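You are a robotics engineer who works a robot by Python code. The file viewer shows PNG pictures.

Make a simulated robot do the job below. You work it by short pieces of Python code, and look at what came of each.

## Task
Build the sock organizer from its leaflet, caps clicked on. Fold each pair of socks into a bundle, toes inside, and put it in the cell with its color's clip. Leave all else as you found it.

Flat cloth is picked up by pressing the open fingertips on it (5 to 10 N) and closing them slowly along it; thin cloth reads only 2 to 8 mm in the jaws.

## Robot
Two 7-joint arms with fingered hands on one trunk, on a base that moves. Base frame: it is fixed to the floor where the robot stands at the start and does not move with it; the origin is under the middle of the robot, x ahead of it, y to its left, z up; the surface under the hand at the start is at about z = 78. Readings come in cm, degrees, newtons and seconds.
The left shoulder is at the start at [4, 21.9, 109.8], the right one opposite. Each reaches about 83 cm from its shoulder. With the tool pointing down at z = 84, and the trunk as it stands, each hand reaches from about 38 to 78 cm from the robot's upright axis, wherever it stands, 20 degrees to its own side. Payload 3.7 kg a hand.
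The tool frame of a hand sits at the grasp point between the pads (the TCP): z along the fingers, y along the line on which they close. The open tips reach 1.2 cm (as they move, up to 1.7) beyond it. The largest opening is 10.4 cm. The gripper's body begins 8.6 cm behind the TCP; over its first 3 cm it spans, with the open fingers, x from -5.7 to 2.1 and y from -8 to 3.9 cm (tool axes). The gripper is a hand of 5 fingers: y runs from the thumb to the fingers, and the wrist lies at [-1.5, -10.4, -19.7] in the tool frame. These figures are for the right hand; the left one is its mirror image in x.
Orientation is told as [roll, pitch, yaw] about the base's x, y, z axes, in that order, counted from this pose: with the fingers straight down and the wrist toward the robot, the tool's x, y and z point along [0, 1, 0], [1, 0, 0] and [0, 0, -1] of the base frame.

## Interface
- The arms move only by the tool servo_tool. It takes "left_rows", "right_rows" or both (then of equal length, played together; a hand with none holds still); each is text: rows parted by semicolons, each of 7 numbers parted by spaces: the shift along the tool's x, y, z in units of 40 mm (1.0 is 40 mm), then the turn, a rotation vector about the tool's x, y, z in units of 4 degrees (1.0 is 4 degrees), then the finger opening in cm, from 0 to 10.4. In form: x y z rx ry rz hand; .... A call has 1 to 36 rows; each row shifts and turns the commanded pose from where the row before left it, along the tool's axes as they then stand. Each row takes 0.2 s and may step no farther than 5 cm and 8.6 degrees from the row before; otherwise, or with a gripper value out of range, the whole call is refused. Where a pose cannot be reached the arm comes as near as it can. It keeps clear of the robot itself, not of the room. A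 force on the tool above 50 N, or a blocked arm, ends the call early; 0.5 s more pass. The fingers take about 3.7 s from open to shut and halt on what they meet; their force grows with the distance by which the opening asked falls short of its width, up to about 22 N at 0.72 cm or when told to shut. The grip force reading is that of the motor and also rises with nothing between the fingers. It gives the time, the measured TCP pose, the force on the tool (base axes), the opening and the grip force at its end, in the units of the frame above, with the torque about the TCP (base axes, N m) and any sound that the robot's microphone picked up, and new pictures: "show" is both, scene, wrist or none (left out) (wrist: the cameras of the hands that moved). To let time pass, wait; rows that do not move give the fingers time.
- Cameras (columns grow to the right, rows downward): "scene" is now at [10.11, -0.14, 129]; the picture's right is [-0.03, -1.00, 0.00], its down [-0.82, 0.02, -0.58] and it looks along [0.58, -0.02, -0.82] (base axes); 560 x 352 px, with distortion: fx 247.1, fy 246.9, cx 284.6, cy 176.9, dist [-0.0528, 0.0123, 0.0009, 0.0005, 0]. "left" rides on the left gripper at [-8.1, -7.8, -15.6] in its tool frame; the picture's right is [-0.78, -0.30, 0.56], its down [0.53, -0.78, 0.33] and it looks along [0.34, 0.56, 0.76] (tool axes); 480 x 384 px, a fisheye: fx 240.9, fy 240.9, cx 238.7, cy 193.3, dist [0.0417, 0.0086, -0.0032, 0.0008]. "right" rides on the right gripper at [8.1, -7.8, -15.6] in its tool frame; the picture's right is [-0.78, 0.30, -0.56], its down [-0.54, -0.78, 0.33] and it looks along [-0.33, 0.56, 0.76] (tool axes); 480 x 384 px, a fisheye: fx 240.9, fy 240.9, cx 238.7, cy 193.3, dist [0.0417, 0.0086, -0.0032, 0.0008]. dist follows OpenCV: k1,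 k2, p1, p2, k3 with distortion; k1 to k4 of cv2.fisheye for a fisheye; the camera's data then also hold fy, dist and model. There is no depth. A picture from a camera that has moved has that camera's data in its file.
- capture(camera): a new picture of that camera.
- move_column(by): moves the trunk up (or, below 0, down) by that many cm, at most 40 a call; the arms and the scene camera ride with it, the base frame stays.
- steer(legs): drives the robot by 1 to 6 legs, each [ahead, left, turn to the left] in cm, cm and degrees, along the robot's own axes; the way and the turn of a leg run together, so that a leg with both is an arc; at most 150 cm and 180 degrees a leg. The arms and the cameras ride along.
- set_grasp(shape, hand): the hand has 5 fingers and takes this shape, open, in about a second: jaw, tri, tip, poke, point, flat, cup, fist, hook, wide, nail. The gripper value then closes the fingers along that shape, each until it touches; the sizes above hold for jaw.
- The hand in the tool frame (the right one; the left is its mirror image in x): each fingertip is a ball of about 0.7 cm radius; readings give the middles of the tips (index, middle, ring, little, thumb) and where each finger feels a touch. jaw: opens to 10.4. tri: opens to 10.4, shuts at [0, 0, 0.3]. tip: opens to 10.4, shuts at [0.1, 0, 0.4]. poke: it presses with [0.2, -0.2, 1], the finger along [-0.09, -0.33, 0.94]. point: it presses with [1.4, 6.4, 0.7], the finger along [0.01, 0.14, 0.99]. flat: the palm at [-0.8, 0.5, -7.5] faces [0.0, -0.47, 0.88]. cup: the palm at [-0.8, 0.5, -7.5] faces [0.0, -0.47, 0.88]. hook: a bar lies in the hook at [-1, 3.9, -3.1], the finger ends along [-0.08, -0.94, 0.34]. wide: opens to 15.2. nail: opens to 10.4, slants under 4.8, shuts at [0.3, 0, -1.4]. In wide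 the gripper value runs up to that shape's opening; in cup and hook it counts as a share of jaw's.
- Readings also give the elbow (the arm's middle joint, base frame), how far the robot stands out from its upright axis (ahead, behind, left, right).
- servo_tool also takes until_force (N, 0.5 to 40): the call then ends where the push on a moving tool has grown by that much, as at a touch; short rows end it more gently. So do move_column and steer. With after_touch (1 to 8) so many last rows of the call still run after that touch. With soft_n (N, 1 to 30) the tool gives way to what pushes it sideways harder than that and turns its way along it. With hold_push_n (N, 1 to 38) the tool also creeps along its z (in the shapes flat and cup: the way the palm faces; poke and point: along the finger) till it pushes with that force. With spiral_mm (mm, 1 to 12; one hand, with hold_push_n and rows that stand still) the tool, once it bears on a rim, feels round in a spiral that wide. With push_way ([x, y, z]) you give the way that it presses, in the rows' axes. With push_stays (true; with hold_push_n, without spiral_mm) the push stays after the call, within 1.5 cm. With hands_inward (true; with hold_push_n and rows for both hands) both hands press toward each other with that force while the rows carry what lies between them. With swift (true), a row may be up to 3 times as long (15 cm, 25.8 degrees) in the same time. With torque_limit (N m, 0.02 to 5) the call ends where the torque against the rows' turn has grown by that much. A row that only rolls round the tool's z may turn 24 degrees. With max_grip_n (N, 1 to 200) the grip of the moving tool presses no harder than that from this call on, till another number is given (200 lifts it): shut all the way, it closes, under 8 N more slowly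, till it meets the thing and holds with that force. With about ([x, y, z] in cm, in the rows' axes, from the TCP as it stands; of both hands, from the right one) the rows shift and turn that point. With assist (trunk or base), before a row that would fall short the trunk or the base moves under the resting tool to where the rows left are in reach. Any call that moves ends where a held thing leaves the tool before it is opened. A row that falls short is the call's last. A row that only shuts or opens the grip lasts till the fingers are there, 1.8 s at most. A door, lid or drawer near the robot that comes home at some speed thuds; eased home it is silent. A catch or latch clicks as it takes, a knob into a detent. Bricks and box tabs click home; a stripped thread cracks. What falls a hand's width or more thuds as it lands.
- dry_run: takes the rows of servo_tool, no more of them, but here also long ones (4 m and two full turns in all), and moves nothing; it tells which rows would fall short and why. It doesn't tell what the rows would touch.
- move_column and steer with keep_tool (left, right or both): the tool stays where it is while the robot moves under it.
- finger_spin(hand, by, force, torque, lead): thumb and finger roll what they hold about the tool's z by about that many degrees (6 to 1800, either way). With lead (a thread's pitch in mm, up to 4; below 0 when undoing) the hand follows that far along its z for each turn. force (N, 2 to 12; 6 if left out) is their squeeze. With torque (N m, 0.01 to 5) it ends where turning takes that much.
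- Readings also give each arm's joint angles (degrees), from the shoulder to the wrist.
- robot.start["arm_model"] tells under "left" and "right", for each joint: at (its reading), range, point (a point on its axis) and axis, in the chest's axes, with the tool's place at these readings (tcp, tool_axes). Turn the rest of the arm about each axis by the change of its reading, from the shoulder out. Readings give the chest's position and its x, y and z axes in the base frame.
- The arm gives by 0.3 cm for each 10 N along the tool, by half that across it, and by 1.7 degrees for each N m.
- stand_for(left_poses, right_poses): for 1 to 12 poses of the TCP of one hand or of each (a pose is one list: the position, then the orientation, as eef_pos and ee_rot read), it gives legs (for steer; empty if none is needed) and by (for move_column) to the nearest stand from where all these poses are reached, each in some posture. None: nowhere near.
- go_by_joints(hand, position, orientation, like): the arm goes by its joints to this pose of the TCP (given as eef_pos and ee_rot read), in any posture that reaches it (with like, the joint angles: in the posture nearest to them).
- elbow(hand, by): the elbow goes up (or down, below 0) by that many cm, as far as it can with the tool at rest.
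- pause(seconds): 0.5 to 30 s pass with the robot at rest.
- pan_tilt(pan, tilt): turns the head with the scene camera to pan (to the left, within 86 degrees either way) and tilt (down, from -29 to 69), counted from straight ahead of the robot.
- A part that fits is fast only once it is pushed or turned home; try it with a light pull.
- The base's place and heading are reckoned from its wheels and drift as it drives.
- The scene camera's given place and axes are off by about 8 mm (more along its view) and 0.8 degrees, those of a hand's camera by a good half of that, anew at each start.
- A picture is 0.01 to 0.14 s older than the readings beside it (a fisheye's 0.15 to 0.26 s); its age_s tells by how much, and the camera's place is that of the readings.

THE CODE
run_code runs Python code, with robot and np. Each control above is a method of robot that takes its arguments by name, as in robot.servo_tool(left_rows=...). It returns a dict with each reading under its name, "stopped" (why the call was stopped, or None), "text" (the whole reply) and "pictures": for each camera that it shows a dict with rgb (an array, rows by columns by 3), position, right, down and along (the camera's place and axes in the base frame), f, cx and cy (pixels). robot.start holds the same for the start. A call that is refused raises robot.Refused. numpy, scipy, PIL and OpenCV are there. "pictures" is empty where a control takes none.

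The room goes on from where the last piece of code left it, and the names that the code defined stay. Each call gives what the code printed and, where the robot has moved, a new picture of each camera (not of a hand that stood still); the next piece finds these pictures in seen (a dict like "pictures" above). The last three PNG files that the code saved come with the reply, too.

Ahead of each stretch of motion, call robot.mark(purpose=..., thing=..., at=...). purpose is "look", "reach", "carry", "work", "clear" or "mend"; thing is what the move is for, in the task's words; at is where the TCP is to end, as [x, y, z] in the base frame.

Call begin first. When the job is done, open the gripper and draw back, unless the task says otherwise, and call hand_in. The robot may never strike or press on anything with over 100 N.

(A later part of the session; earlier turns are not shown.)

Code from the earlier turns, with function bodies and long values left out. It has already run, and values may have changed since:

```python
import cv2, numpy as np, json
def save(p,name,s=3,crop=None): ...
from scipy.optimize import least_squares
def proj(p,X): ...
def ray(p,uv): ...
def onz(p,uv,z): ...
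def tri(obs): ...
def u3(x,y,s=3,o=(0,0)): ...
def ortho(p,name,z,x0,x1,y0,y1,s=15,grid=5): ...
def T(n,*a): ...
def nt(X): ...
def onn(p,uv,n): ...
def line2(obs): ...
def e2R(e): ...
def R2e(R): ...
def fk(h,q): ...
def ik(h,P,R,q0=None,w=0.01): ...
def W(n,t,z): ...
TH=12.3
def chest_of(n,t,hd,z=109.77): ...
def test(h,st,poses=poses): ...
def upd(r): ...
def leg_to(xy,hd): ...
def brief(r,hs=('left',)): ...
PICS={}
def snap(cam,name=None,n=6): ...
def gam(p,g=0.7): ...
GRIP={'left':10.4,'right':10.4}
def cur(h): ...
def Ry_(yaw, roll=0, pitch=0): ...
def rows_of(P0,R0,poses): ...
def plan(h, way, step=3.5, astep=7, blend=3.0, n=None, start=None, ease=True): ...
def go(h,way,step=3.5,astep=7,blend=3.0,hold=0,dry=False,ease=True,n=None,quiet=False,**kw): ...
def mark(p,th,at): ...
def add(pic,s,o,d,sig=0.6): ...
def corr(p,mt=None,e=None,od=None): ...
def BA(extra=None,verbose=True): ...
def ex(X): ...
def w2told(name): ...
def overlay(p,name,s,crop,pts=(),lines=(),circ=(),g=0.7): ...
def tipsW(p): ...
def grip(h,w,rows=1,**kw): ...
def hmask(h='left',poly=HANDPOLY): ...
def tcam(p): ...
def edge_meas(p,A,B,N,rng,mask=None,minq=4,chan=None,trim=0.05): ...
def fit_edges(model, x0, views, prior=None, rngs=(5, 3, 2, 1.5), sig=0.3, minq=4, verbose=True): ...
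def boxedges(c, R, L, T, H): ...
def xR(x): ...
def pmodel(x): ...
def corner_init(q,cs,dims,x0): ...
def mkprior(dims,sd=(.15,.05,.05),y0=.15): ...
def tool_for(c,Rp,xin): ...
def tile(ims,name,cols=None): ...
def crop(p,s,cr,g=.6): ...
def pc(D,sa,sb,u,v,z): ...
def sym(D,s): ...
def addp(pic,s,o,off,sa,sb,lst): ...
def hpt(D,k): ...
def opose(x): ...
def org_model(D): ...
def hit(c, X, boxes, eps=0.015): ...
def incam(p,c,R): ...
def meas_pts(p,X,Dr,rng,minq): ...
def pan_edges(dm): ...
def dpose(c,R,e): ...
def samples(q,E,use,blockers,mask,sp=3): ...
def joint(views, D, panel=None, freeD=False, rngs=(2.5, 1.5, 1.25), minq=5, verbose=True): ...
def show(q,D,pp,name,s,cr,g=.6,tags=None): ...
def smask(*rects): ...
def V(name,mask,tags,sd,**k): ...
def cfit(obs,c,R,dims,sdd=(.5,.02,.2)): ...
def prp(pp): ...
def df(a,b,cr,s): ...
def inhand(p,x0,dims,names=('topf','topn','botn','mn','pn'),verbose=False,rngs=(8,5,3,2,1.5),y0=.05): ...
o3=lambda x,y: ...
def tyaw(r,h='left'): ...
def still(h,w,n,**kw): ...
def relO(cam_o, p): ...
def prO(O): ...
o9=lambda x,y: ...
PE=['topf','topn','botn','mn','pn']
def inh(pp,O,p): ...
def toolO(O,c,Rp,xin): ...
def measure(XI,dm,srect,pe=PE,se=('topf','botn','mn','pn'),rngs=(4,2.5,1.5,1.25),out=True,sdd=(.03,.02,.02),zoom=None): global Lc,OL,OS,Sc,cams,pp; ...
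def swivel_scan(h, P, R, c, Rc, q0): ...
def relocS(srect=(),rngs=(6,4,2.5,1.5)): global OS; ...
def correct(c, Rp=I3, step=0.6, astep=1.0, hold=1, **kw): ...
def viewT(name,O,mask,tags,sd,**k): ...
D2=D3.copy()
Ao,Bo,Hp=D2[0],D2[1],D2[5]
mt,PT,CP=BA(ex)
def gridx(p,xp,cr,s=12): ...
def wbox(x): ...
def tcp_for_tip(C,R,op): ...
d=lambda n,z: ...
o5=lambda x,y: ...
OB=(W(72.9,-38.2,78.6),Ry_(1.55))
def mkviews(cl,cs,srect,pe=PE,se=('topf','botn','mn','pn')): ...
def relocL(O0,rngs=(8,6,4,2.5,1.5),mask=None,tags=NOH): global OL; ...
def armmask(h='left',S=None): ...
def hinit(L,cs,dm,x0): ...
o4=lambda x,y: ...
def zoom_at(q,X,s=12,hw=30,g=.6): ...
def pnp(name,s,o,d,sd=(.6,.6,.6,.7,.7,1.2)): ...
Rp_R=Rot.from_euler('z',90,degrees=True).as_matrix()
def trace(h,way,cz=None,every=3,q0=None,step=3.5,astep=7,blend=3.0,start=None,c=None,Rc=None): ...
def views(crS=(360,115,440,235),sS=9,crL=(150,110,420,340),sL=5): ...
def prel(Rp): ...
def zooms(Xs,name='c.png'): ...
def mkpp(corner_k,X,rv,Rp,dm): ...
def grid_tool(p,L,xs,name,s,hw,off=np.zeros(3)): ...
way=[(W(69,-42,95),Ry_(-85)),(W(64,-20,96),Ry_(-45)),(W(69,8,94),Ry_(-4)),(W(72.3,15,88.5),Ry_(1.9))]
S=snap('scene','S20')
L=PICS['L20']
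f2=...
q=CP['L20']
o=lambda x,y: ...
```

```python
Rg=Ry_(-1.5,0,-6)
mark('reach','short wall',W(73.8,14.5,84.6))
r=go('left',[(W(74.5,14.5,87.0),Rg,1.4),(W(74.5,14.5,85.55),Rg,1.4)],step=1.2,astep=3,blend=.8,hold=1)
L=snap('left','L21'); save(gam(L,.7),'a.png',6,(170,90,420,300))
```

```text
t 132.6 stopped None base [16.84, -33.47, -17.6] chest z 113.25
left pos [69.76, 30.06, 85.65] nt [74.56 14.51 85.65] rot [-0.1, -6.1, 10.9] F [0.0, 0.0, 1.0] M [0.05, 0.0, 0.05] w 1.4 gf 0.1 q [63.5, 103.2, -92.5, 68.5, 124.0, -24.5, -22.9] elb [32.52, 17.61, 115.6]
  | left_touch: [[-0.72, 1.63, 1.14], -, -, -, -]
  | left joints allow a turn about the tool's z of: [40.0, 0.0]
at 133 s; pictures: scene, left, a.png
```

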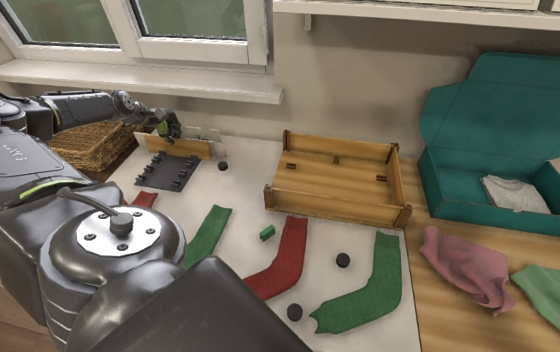

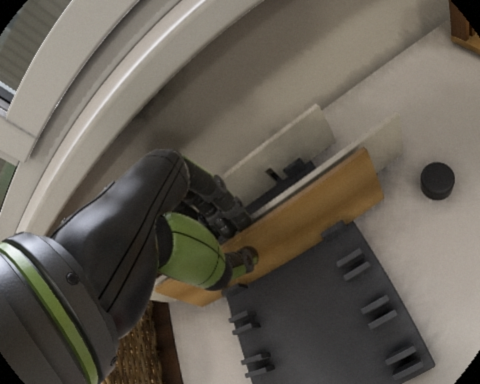

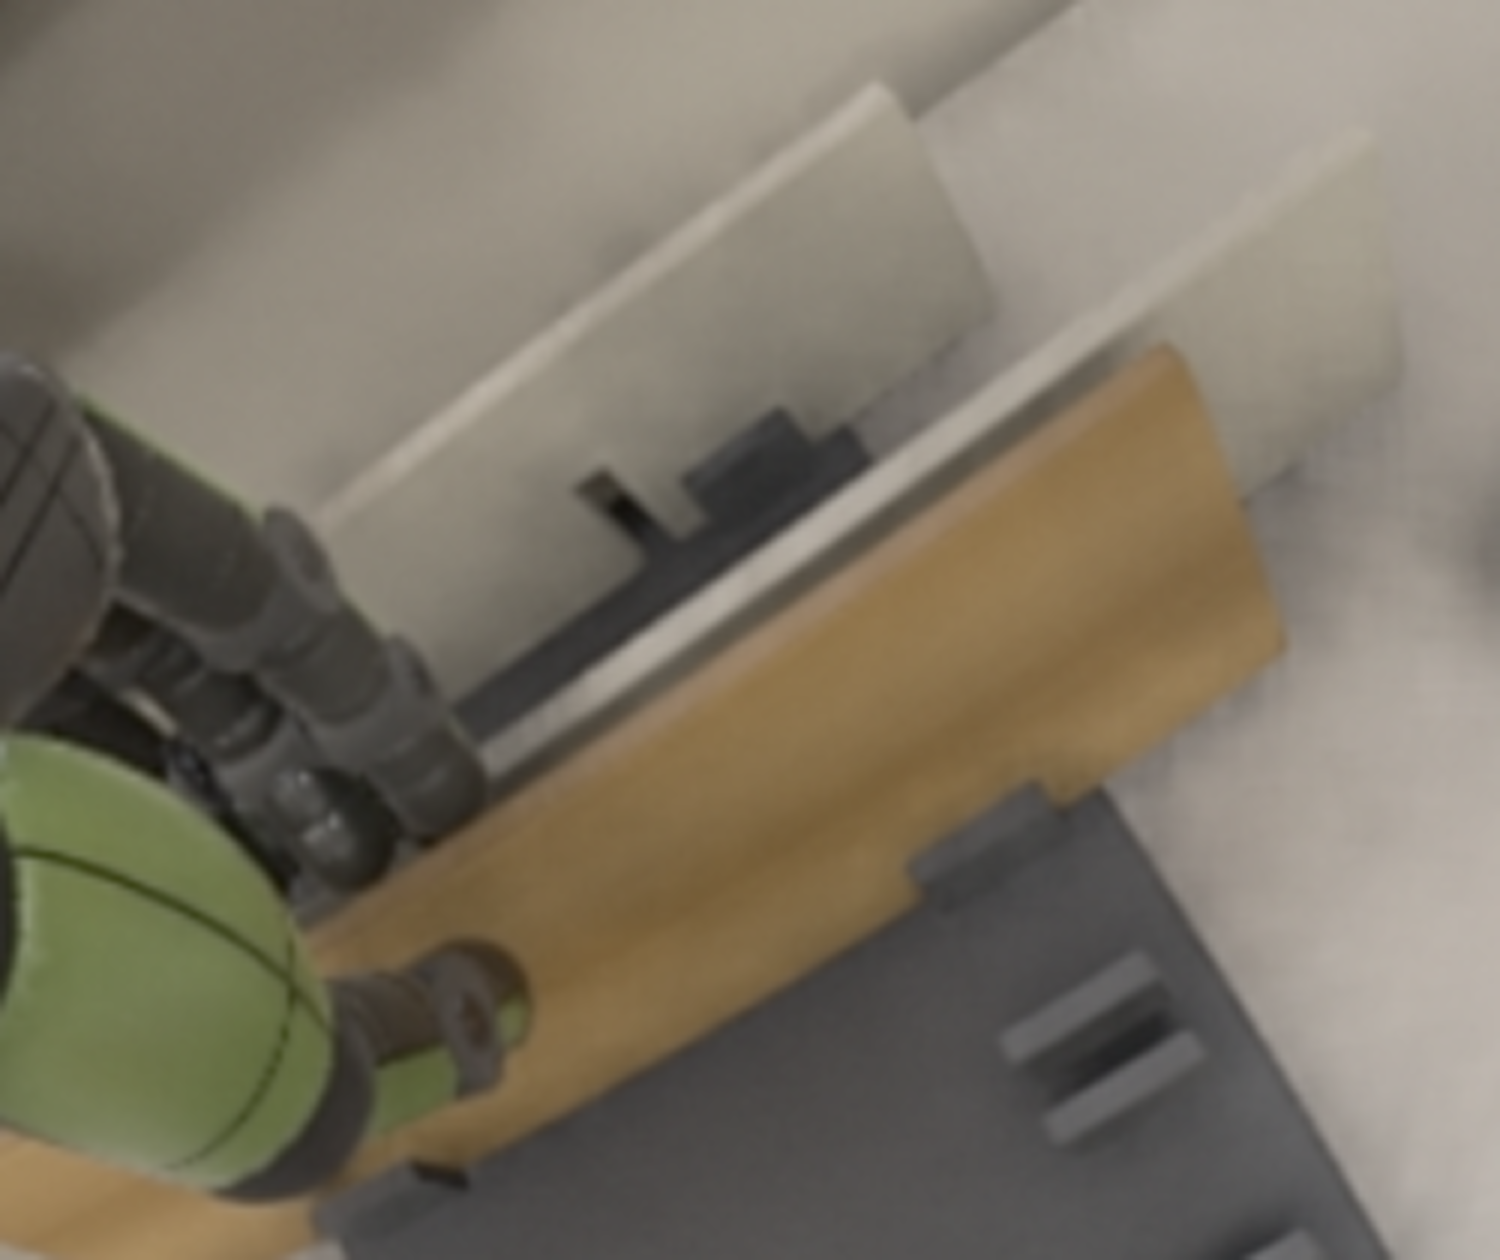

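```python
P,R=cur('left')
pts=[(74.5,85.78),(74.15,85.75),(73.8,85.55),(73.5,85.3),(73.3,85.02),(73.3,85.02)]
ps=[(W(n_,14.5,z_),Rg,1.4) for n_,z_ in pts]
r=upd(robot.servo_tool(left_rows=rows_of(P,R,ps),until_force=4)); brief(r)
L=snap('left','L22'); save(gam(L,.7),'a.png',6,(170,90,420,300))
```

```text
t 135.8 stopped None base [16.84, -33.47, -17.6] chest z 113.25
left pos [68.53, 29.75, 84.97] nt [73.29 14.47 84.97] rot [0.0, -6.0, 10.9] F [0.1, 0.0, 0.4] M [0.02, 0.02, 0.02] w 1.44 gf 0.1 q [63.5, 105.0, -94.6, 71.4, 124.8, -22.2, -23.2] elb [31.59, 17.69, 116.01]
  | left joints allow a turn about the tool's z of: [40.0, 0.0]
at 136 s; pictures: scene, left, a.png
```

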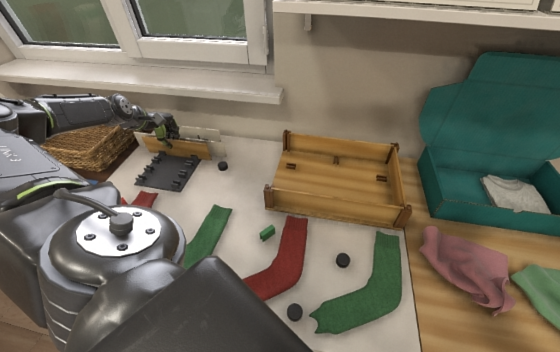

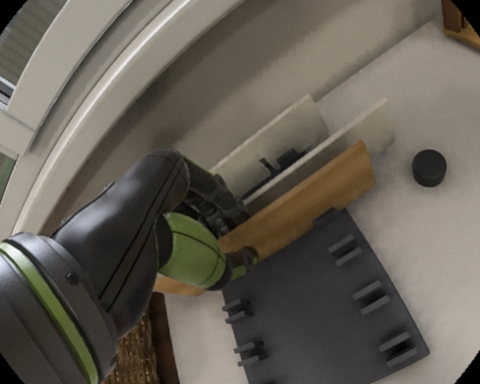

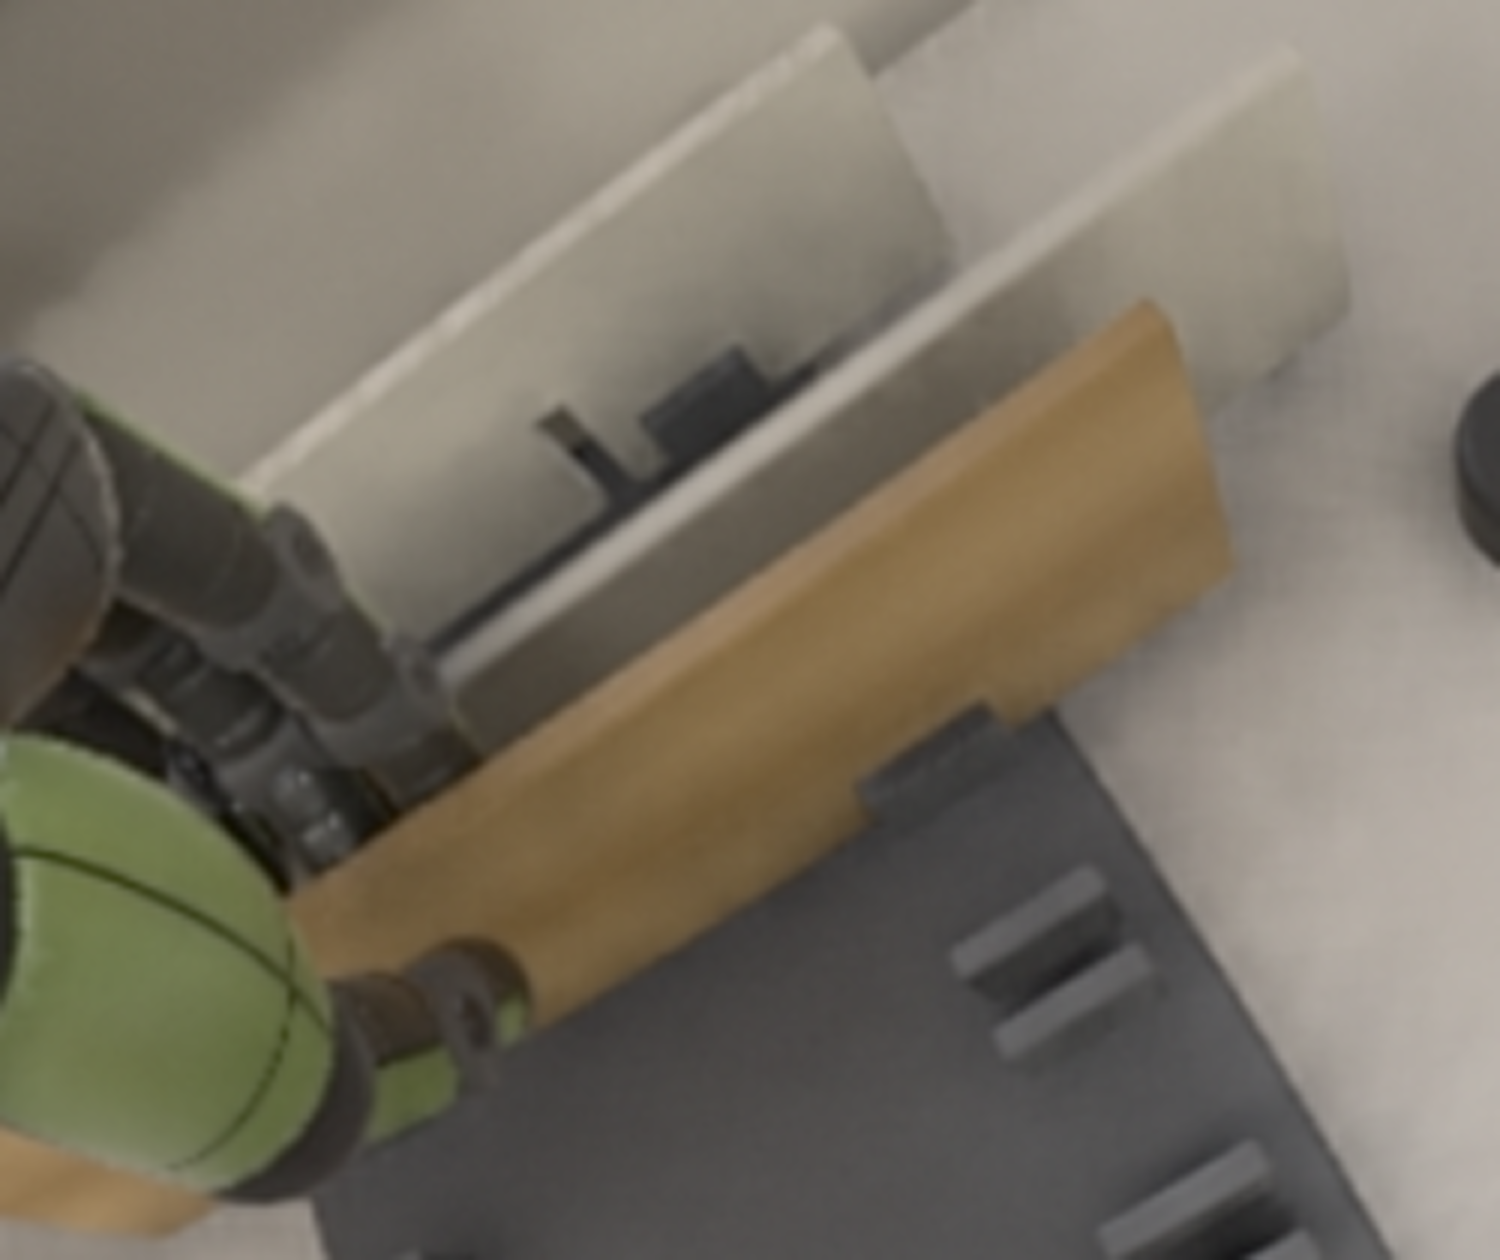

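```python
L=PICS['L22']; o6=lambda x,y:u3(x,y,6,(170,90))
dimsS=np.array([23.63,.52,7.06])
cs=[((-1,-1,-1),o6(1168,318)),((-1,1,-1),o6(1148,297)),((-1,-1,1),o6(1235,572)),((1,-1,1),o6(160,1237))]
q=tcam(L)
def f(x):
    c,R=x[:3],xR(x); return np.r_[np.concatenate([proj(q,c+R@(np.array(k)*dimsS/2))-uv for k,uv in cs]),(x-[0,.3,2.9,0,0,-3])*[.05,.5,.5,.1,.1,.1]]
x0=least_squares(f,[0,.3,2.9,0,0,-3]).x; print(x0)
x=fit_edges(pmodel,np.r_[x0,dimsS],[(q,PE,hmask())],lambda x:np.r_[(x[6:]-dimsS)/.02,(x[:6]-x0)/[.3,.3,.3,3,2,2]],rngs=(4,3,2)); print(x)
c,R=x[:3],xR(x); print('top centre tool',c+R@[0,0,-3.53],'world',nt(L['tcp']+L['R']@(c+R@[0,0,-3.53])),'bottom',nt(L['tcp']+L['R']@(c+R@[0,0,3.53])))
Rw=L['R']@R; print(R2e(Rw)-[0,0,TH]); print(L['tips'])
XI=x[:6]
```

```text
[ 0.2   0.61  3.4   4.6   1.44 -2.96]
topf:15/-0.01/0.16 topn:13/-0.08/0.38 botn:21/-0.01/0.61 mn:14/-0.01/0.20 pn:13/-0.04/0.43
sd [0.02 0.03 0.06 0.19 0.24 0.14 0.02 0.01 0.02]
[ 0.22  0.52  3.27  4.22  0.9  -2.85 23.63  0.51  7.06]
top centre tool [ 0.17  0.78 -0.25] world [74.05 14.62 85.3 ] bottom [74.27 14.72 78.25]
[ 0.7  -1.8   1.48]
[[-0.63  1.39  0.47]
 [ 1.1   1.34  0.38]
 [ 2.7   1.53  0.04]
 [ 4.3   1.71 -1.18]
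 [-0.06 -1.52  0.35]]
at 136 s; pictures: none, as the robot has not moved
```

```python
P,R=cur('left')
ps=[(W(73.35,14.5,84.85),Rg,0),(W(73.35,14.5,84.7),Rg,0),(W(73.35,14.5,84.7),Rg,0),(W(73.35,14.5,84.7),Rg,0),(W(73.35,14.5,84.7),Rg,0)]
r=upd(robot.servo_tool(left_rows=rows_of(P,R,ps),max_grip_n=10)); GRIP['left']=0; brief(r)
L=snap('left','L23'); save(gam(L,.7),'a.png',6,(170,90,420,300))
```

```text
t 137.6 stopped None base [16.84, -33.47, -17.6] chest z 113.25
left pos [68.62, 29.81, 84.71] nt [73.4  14.51 84.71] rot [0.1, -6.1, 10.7] F [2.5, 0.3, 1.2] M [0.05, 0.01, -0.07] w 0.18 gf 10.1 q [64.1, 104.7, -95.4, 70.9, 125.5, -22.1, -24.1] elb [31.81, 17.7, 115.78]
  | left_mean force: [1.73, 0.16, 1.39]
  | left_touch: [[-0.63, 0.21, 0.42], [1.05, 0.14, 0.37], [2.71, -0.02, 0.04], -, [-0.06, -0.36, 0.21]]
  | right_mean force: [-0.05, -0.02, -0.01]
  | left joints allow a turn about the tool's z of: [40.0, 0.0]
at 138 s; pictures: scene, left, a.png
```

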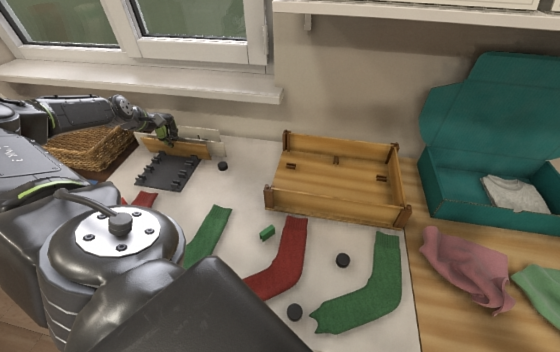

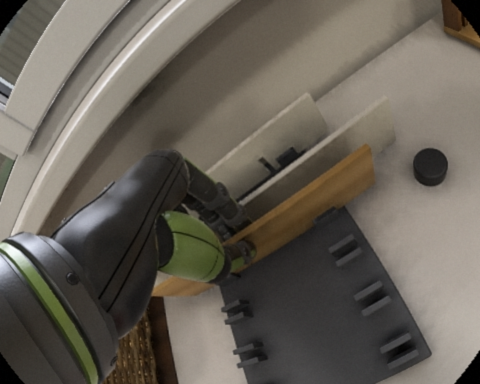

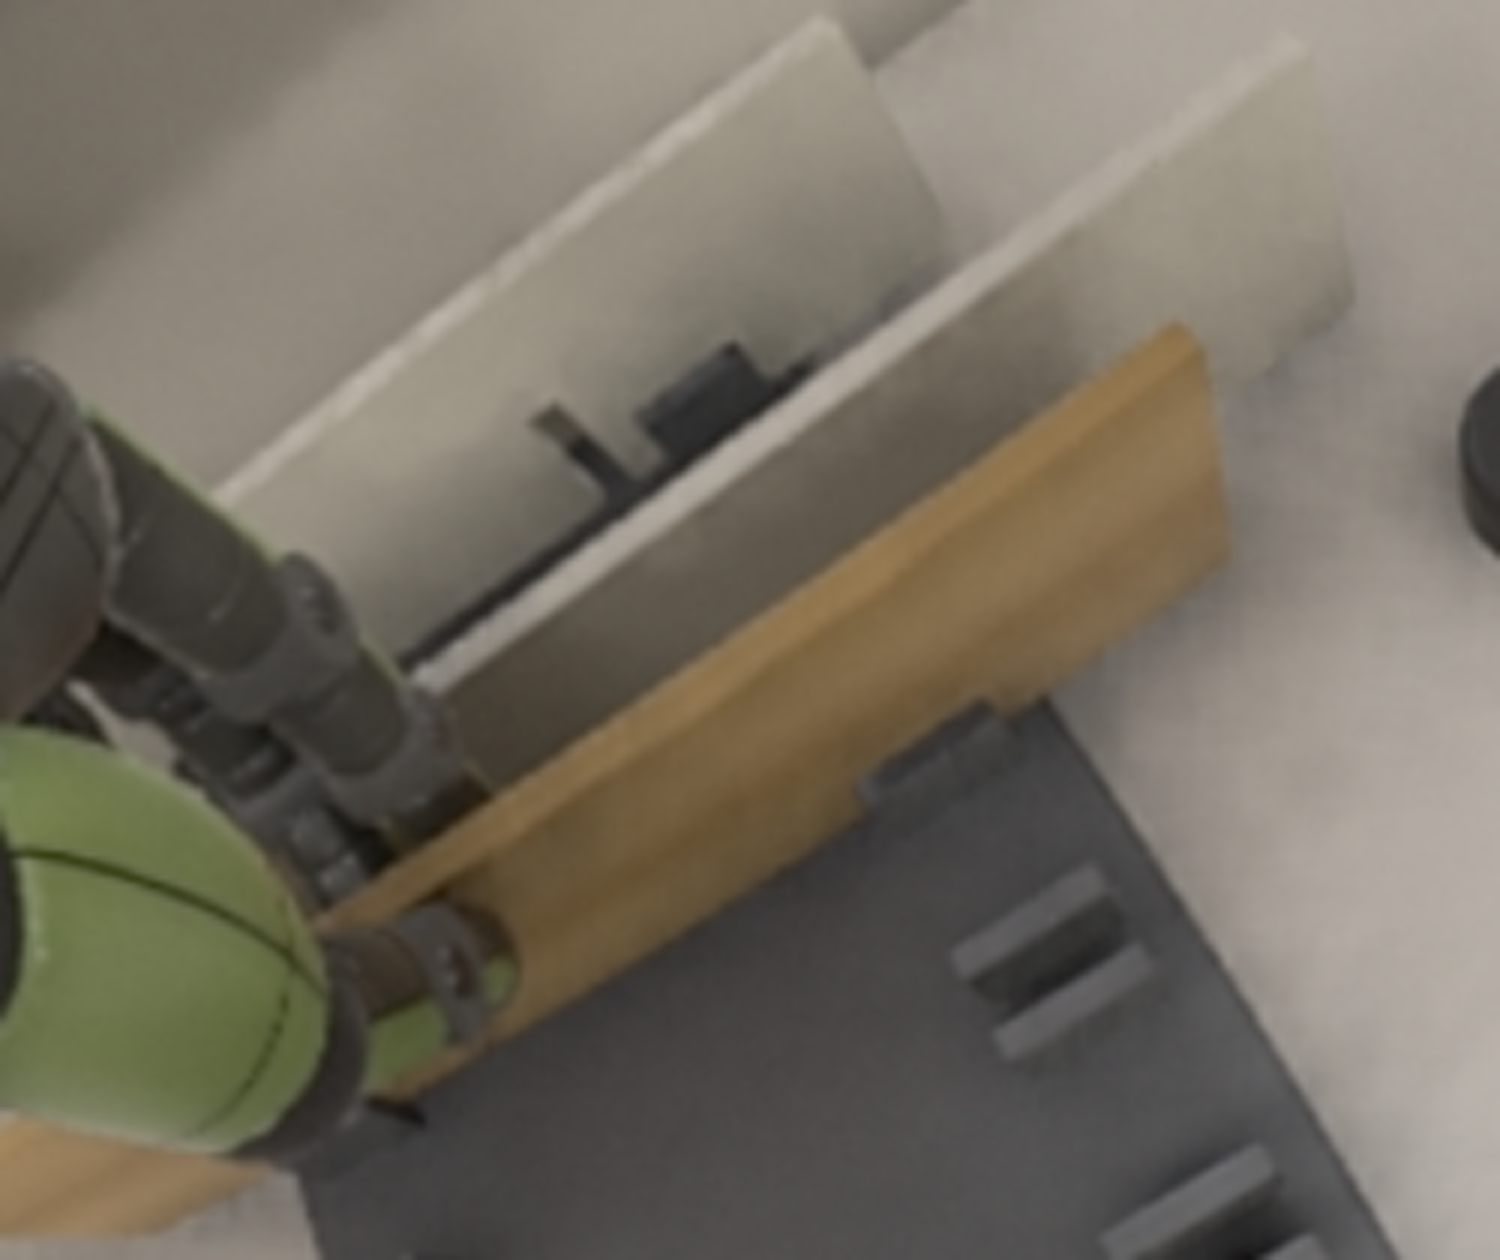

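```python
mark('carry','short wall',W(72.4,-21.5,85))
r=go('left',[(W(73.55,14.5,85.3),Rg),(W(73.35,14.5,88.0),Rg),(W(71.5,13.5,93.5),Ry_(-3,0,-5))],step=1.3,blend=.7,hold=1)
L=snap('left','L24'); save(gam(L,.7),'a.png',6,(140,90,400,330))
```

```text
t 139.9 stopped None base [16.84, -33.47, -17.6] chest z 113.25
left pos [66.94, 28.45, 93.49] nt [71.46 13.54 93.49] rot [-0.1, -5.2, 9.4] F [-0.2, 0.2, -0.3] M [-0.03, 0.01, -0.01] w 0.07 gf 9.8 q [58.3, 113.7, -78.5, 79.5, 115.7, -33.5, -14.3] elb [28.01, 17.39, 119.38]
  | left_touch: [[-0.7, 0.22, 0.51], [1.0, 0.2, 0.44], [2.72, -0.1, 0.01], -, [0.03, -0.41, 0.33]]
  | left joints allow a turn about the tool's z of: [60.0, -10.0]
at 140 s; pictures: scene, left, a.png
```

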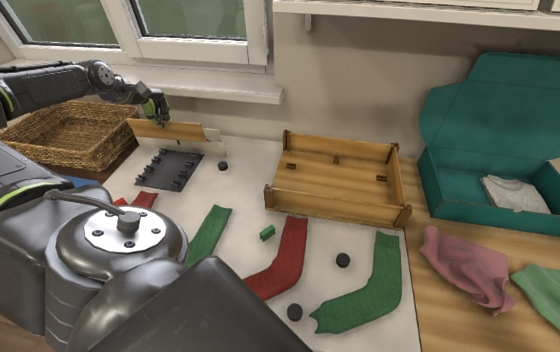

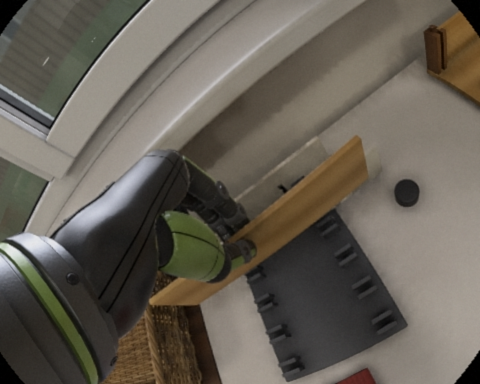

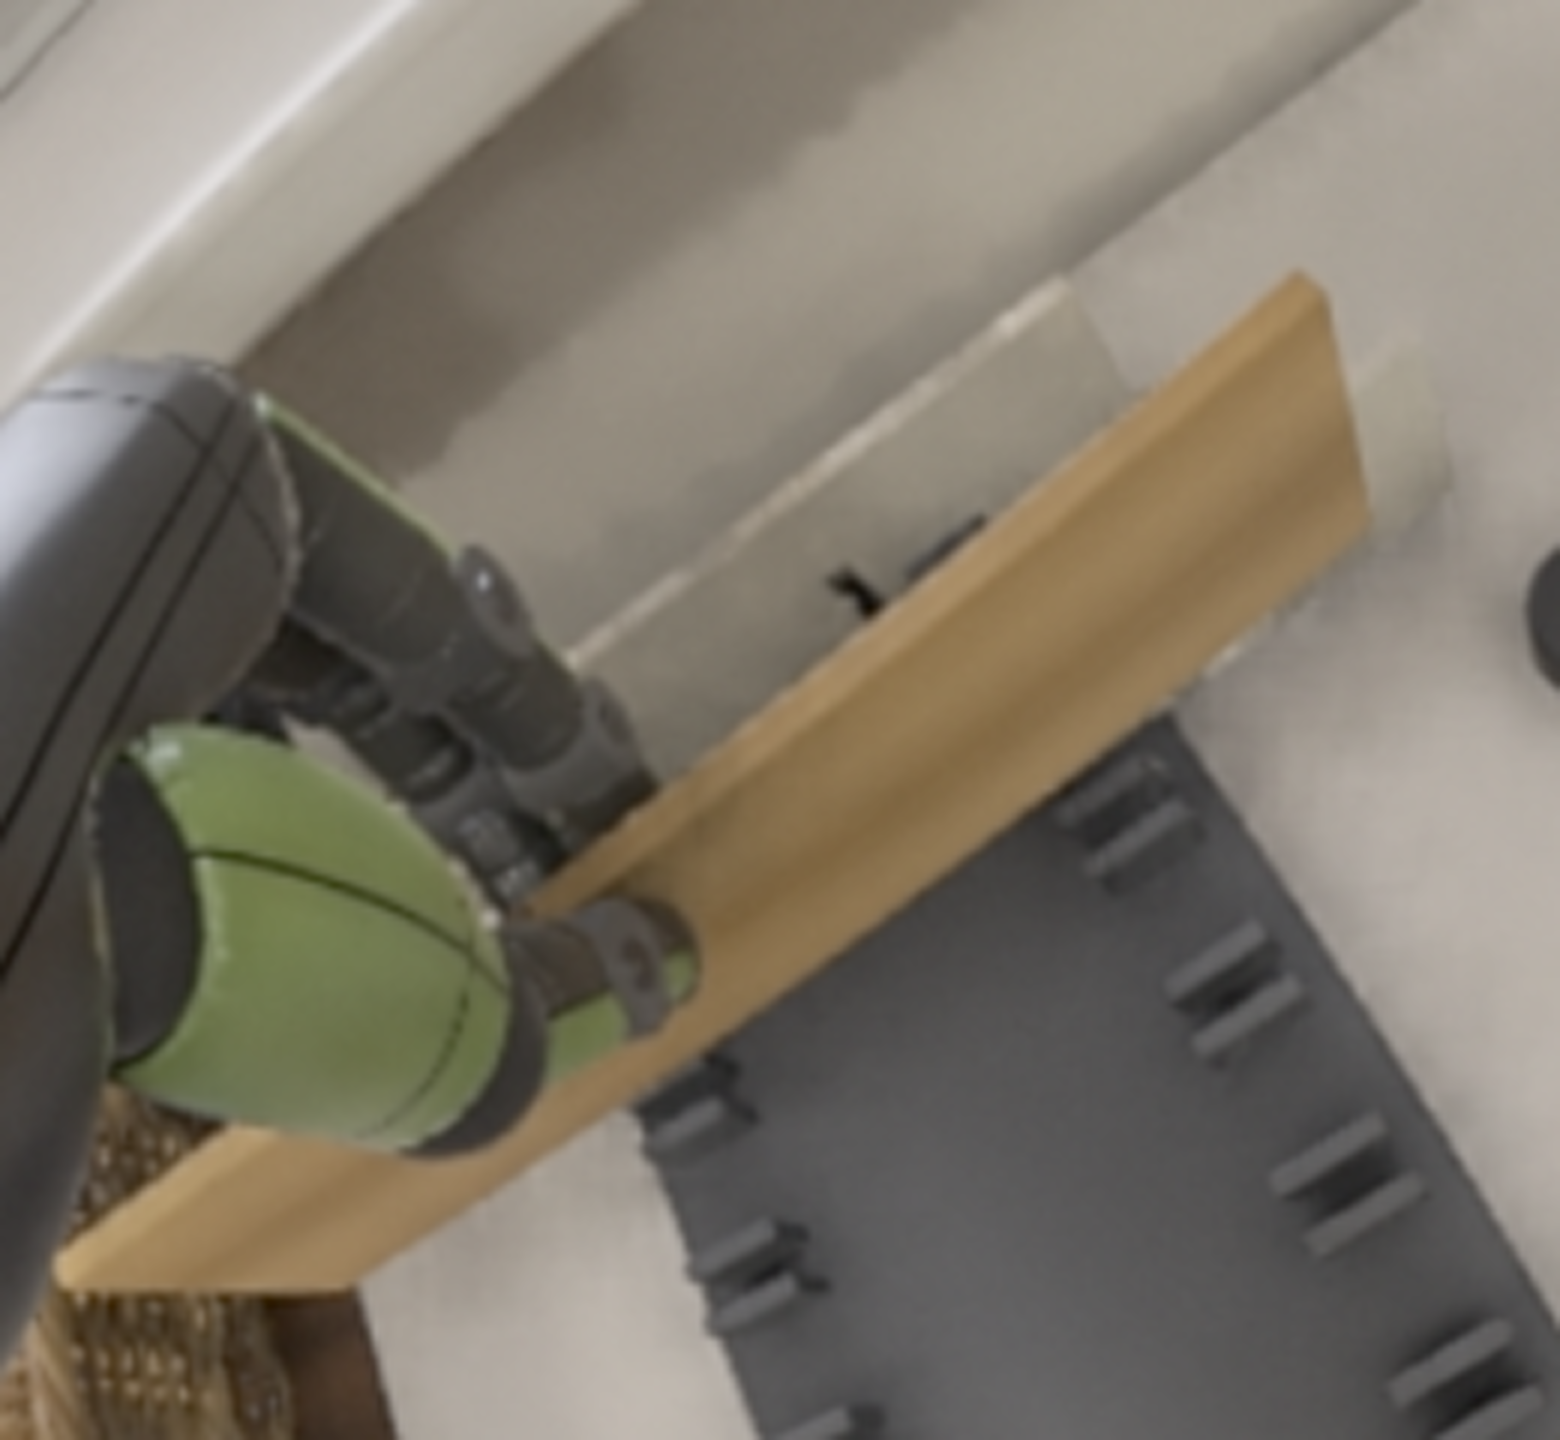

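```python
L=PICS['L24']; o6=lambda x,y:u3(x,y,6,(140,90))
cs=[((-1,-1,-1),o6(1328,292)),((-1,1,-1),o6(1301,268)),((-1,-1,1),o6(1368,525)),((1,-1,1),o6(355,1292)),((1,-1,-1),o6(62,1290))]
XI=hinit(L,cs,dimsS,[0,.1,2.5,0,0,-6]); q=tcam(L)
x=fit_edges(pmodel,np.r_[XI,dimsS],[(q,PE,hmask())],lambda x:np.r_[(x[6:]-dimsS)/.02,(x[:6]-XI)/[.3,.2,.3,3,2,2]],rngs=(4,3,2)); print(x); XI=x[:6]
O4=(OB[0]+[0,0,.2],OB[1])
Pe,Re=toolO(O4,(Ao,0,-12.7),Rp_R,XI); Pd,_=toolO(O4,(Ao,0,-3.53),Rp_R,XI); print(nt(Pe),R2e(Re)-[0,0,TH])
way=[(W(68,4,95.5),Ry_(-25,0,-3)),(W(68,-12,96),Ry_(-75,0,-1)),(Pe,Re)]
trace('left',way+[(Pd,Re)]); go('left',way+[(Pd,Re)],dry=True);
```

```text
init [ 0.19  0.19  3.14 -0.83  1.93 -8.39] [ 0.   0.2 -0.3  0.   0.8 -0.3 -1.2  0.   0.7  0.5 -0.7]
topf:19/-0.09/0.32 topn:20/0.03/0.19 botn:29/0.01/0.31 mn:13/-0.02/0.14 pn:15/0.02/0.24
sd [0.02 0.02 0.04 0.12 0.24 0.13 0.02 0.01 0.02]
[ 0.23  0.23  3.06 -0.5   1.99 -8.18 23.63  0.57  7.06]
[ 72.33 -20.78  94.57] [ -2.02   0.36 -96.63]
0 [71. 13. 94.] [ 59 114 -78  81 116 -34 -16] err 0.00 mg 33
3 [68.  5. 95.] [ 63 116 -75  91 119 -42 -27] err 0.01 mg 31
6 [68. -2. 96.] [ 66 111 -73  93 122 -52 -40] err 0.01 mg 36
9 [68. -8. 96.] [ 68 102 -69  91 123 -62 -51] err 0.01 mg 41
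12 [ 70. -15.  95.] [ 70  87 -66  84 121 -75 -60] err 0.02 mg 40
15 [ 72. -21.  92.] [ 71  71 -67  70 118 -82 -71] err 0.01 mg 33
18 [ 72. -21.  85.] [ 64  70 -69  67 119 -75 -77] err 0.00 mg 40
19 every row is in reach
left fingertips at the last pose, as now bent (base frame): [[74.3, -5.8, 85.0], [76.0, -5.5, 85.1], [77.6, -5.0, 85.3], [79.2, -4.9, 86.5], [74.7, -4.1, 85.1]]
at 140 s; pictures: scene
```

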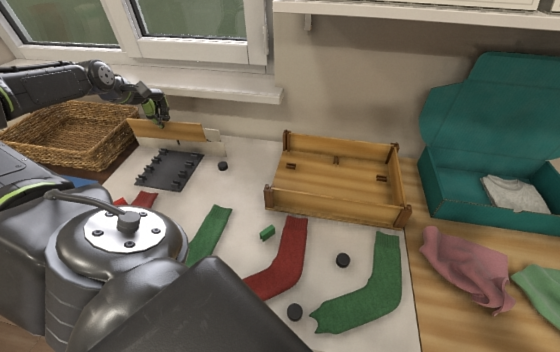

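```python
mark('carry','short wall',Pd)
r=go('left',way,hold=1)
L=snap('left','L25'); S=snap('scene','S25'); save(gam(L,.7),'a.png',5,(130,90,430,350)); save(gam(S,.9),'b.png',8,(235,70,415,230))
```

```text
t 143.5 stopped None base [16.84, -33.47, -17.6] chest z 113.27
left pos [74.97, -4.99, 94.6] nt [ 72.19 -20.85  94.6 ] rot [-2.4, 0.5, -84.5] F [-0.2, -0.1, -0.6] M [0.03, -0.05, 0.03] w 0.0 gf 10.5 q [72.5, 71.6, -62.7, 71.0, 116.0, -86.5, -67.4] elb [47.49, 11.01, 110.71]
  | left_touch: [[-0.75, 0.25, 0.54], [0.97, -0.02, 0.48], [2.73, -0.19, -0.06], -, [0.02, -0.45, 0.29]]
  | left joints allow a turn about the tool's z of: [90.0, -240.0]
at 143 s; pictures: scene, left, a.png, b.png
```

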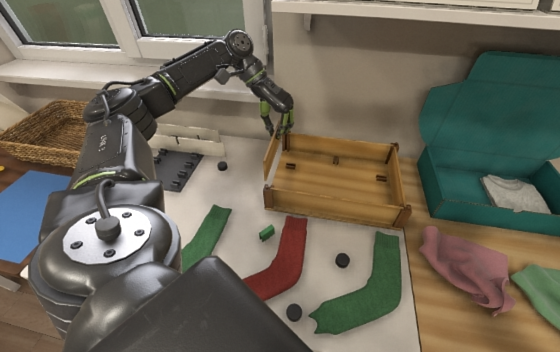

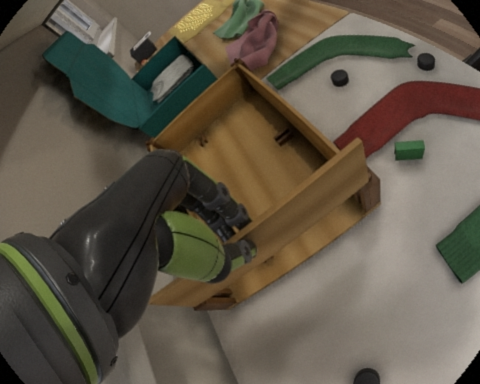

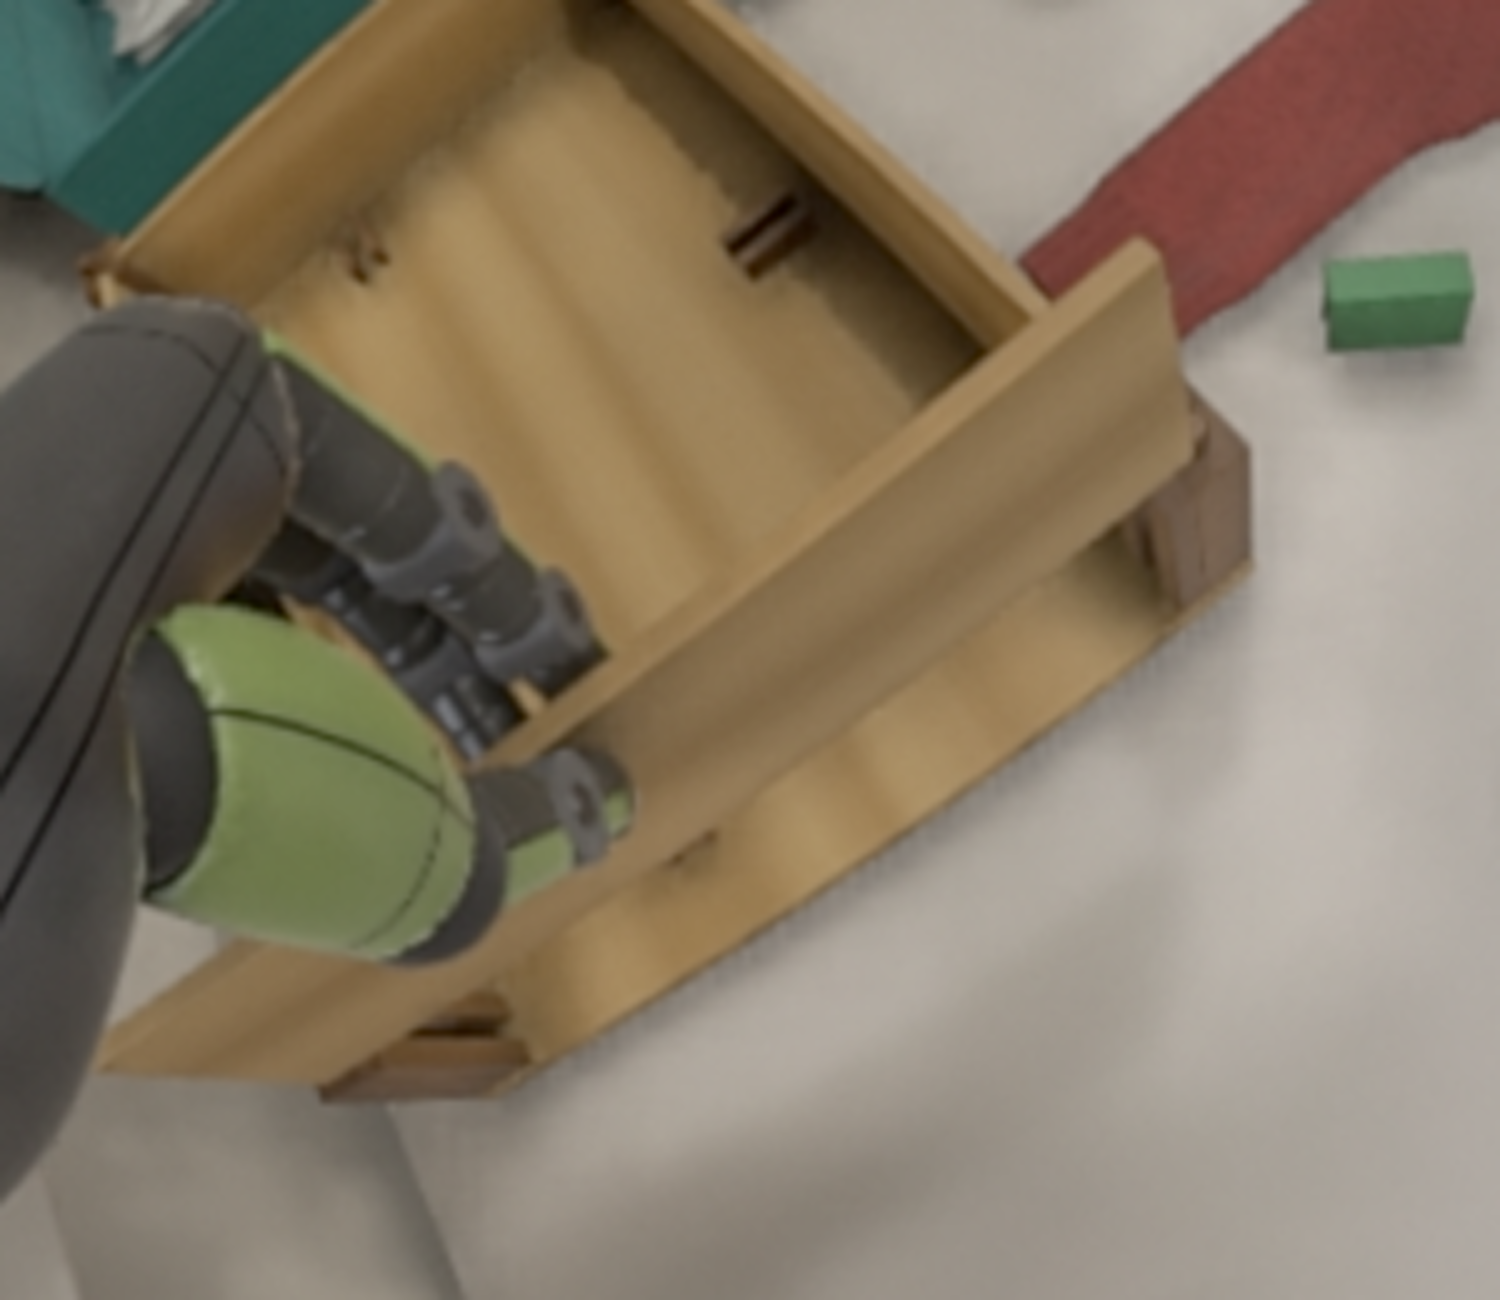

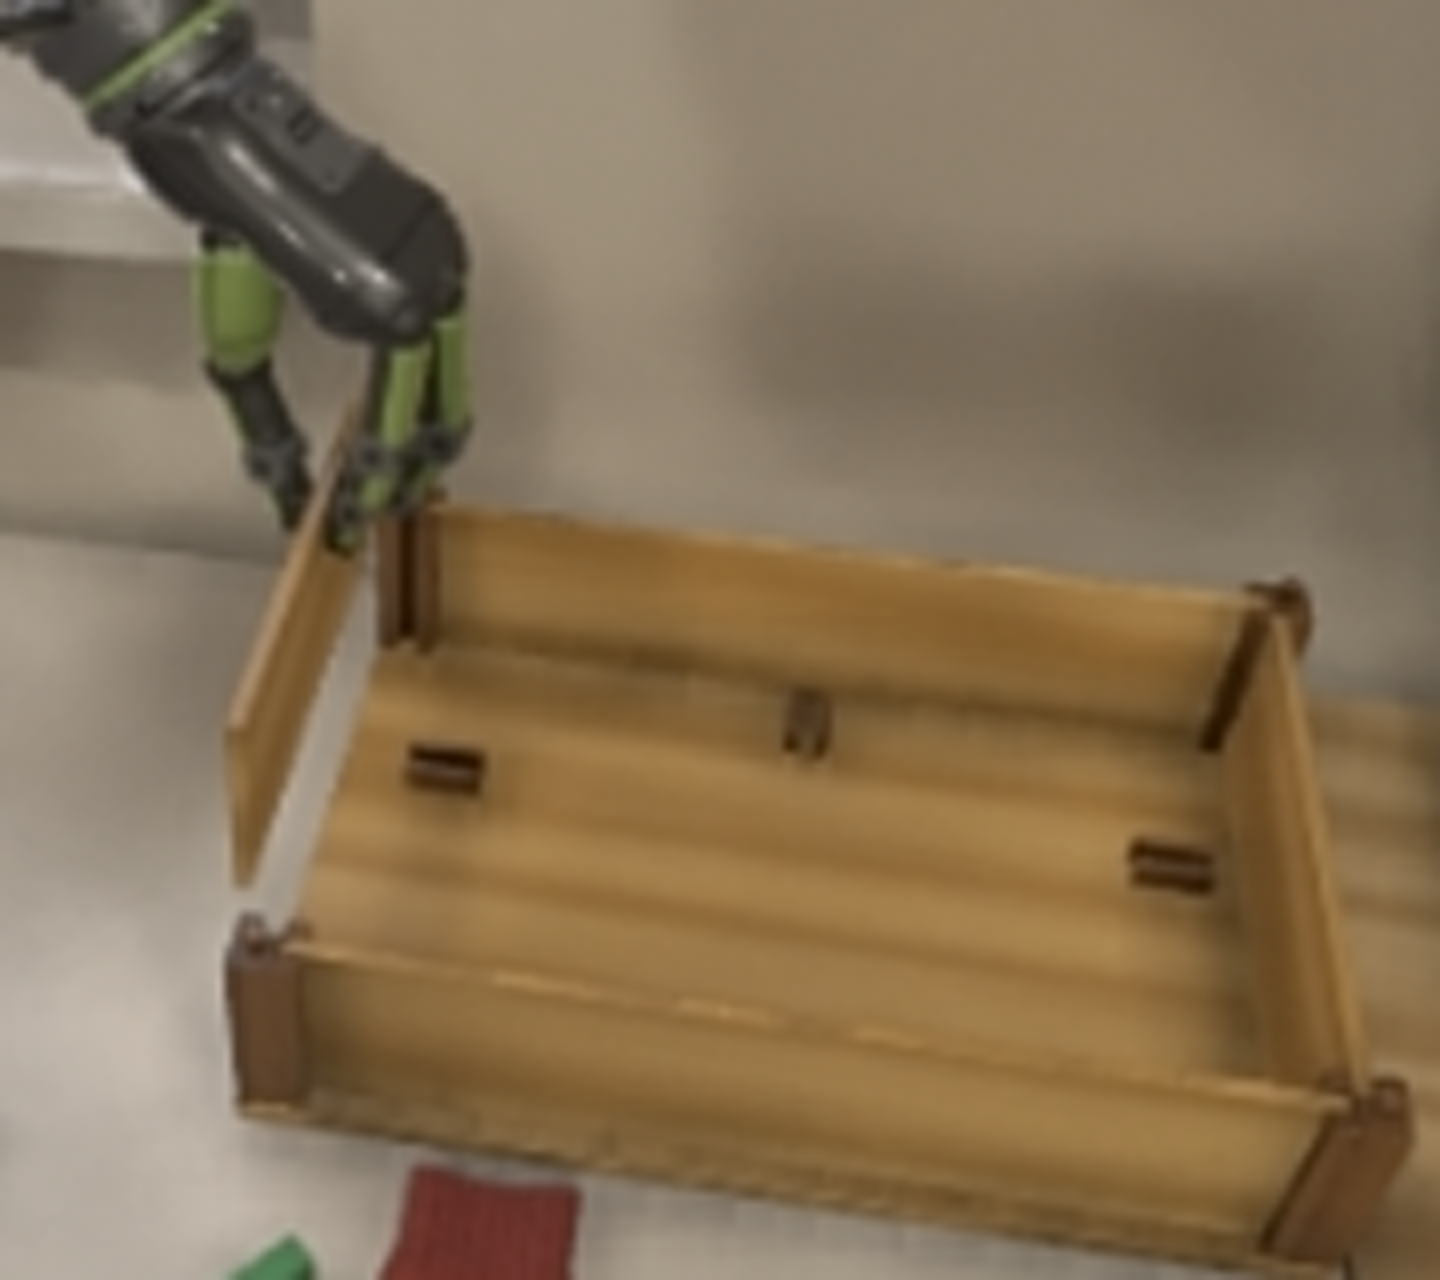

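```python
L=PICS['L25']; o5=lambda x,y:u3(x,y,5,(130,90))
cs=[((-1,-1,-1),o5(1163,255)),((-1,1,-1),o5(1141,235)),((-1,-1,1),o5(1196,456)),((1,-1,1),o5(322,1088)),((1,-1,-1),o5(95,1072))]
XI=hinit(L,cs,dimsS,XI); q=tcam(L)
x=fit_edges(pmodel,np.r_[XI,dimsS],[(q,PE,hmask())],lambda x:np.r_[(x[6:]-dimsS)/.02,(x[:6]-XI)/[.3,.2,.3,3,2,2]],rngs=(4,3,2)); print(x); XI=x[:6]
def panmask(L,XI,dm,grow=5):
    q=tcam(L); E=pmodel(np.r_[XI,dm]); U=np.concatenate([proj(q,np.linspace(a,b,15)) for a,b in E.values()])
    m=np.zeros(L['rgb'].shape[:2],np.uint8); cv2.fillConvexPoly(m,cv2.convexHull(np.round(U).astype(np.int32)),1)
    return cv2.dilate(m,np.ones((grow,grow),np.uint8))>0
S,cS=relocS(srect=[(260,100,296,183)])
L_,cL=relocL(O4,mask=hmask()|panmask(L,XI,dimsS))
show(cL,D2,None,'a.png',4,(120,40,430,340)); show(cS,D2,None,'b.png',7,(245,100,425,235),g=.9);
```

```text
init [ 0.2   0.1   3.15  0.91  3.98 -8.5 ] [ 0.3  0.   0.   0.1 -0.1  0.1  0.9 -0.2 -0.8  0.5 -0.6]
topf:16/-0.01/0.21 topn:17/0.01/0.35 botn:29/-0.03/0.40 mn:11/-0.08/0.41 pn:14/0.01/0.20
sd [0.02 0.02 0.04 0.13 0.24 0.13 0.02 0.01 0.02]
[ 0.25  0.15  3.13  0.71  3.57 -8.17 23.63  0.56  7.06]
v0o n80 rms0.30
view shifts [[0.01, -0.0, 0.04, -0.01, 0.09, -0.12]]
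org [ 72.81 -38.11  78.52] [-0.42  0.54  1.43]
v0o n135 rms0.25
view shifts [[-0.99, 0.11, 0.02, -1.07, 0.04, 0.73]]
org [ 73.04 -39.18  78.78] [ 0.05 -1.07  0.82]
at 143 s; pictures: a.png, b.png
```

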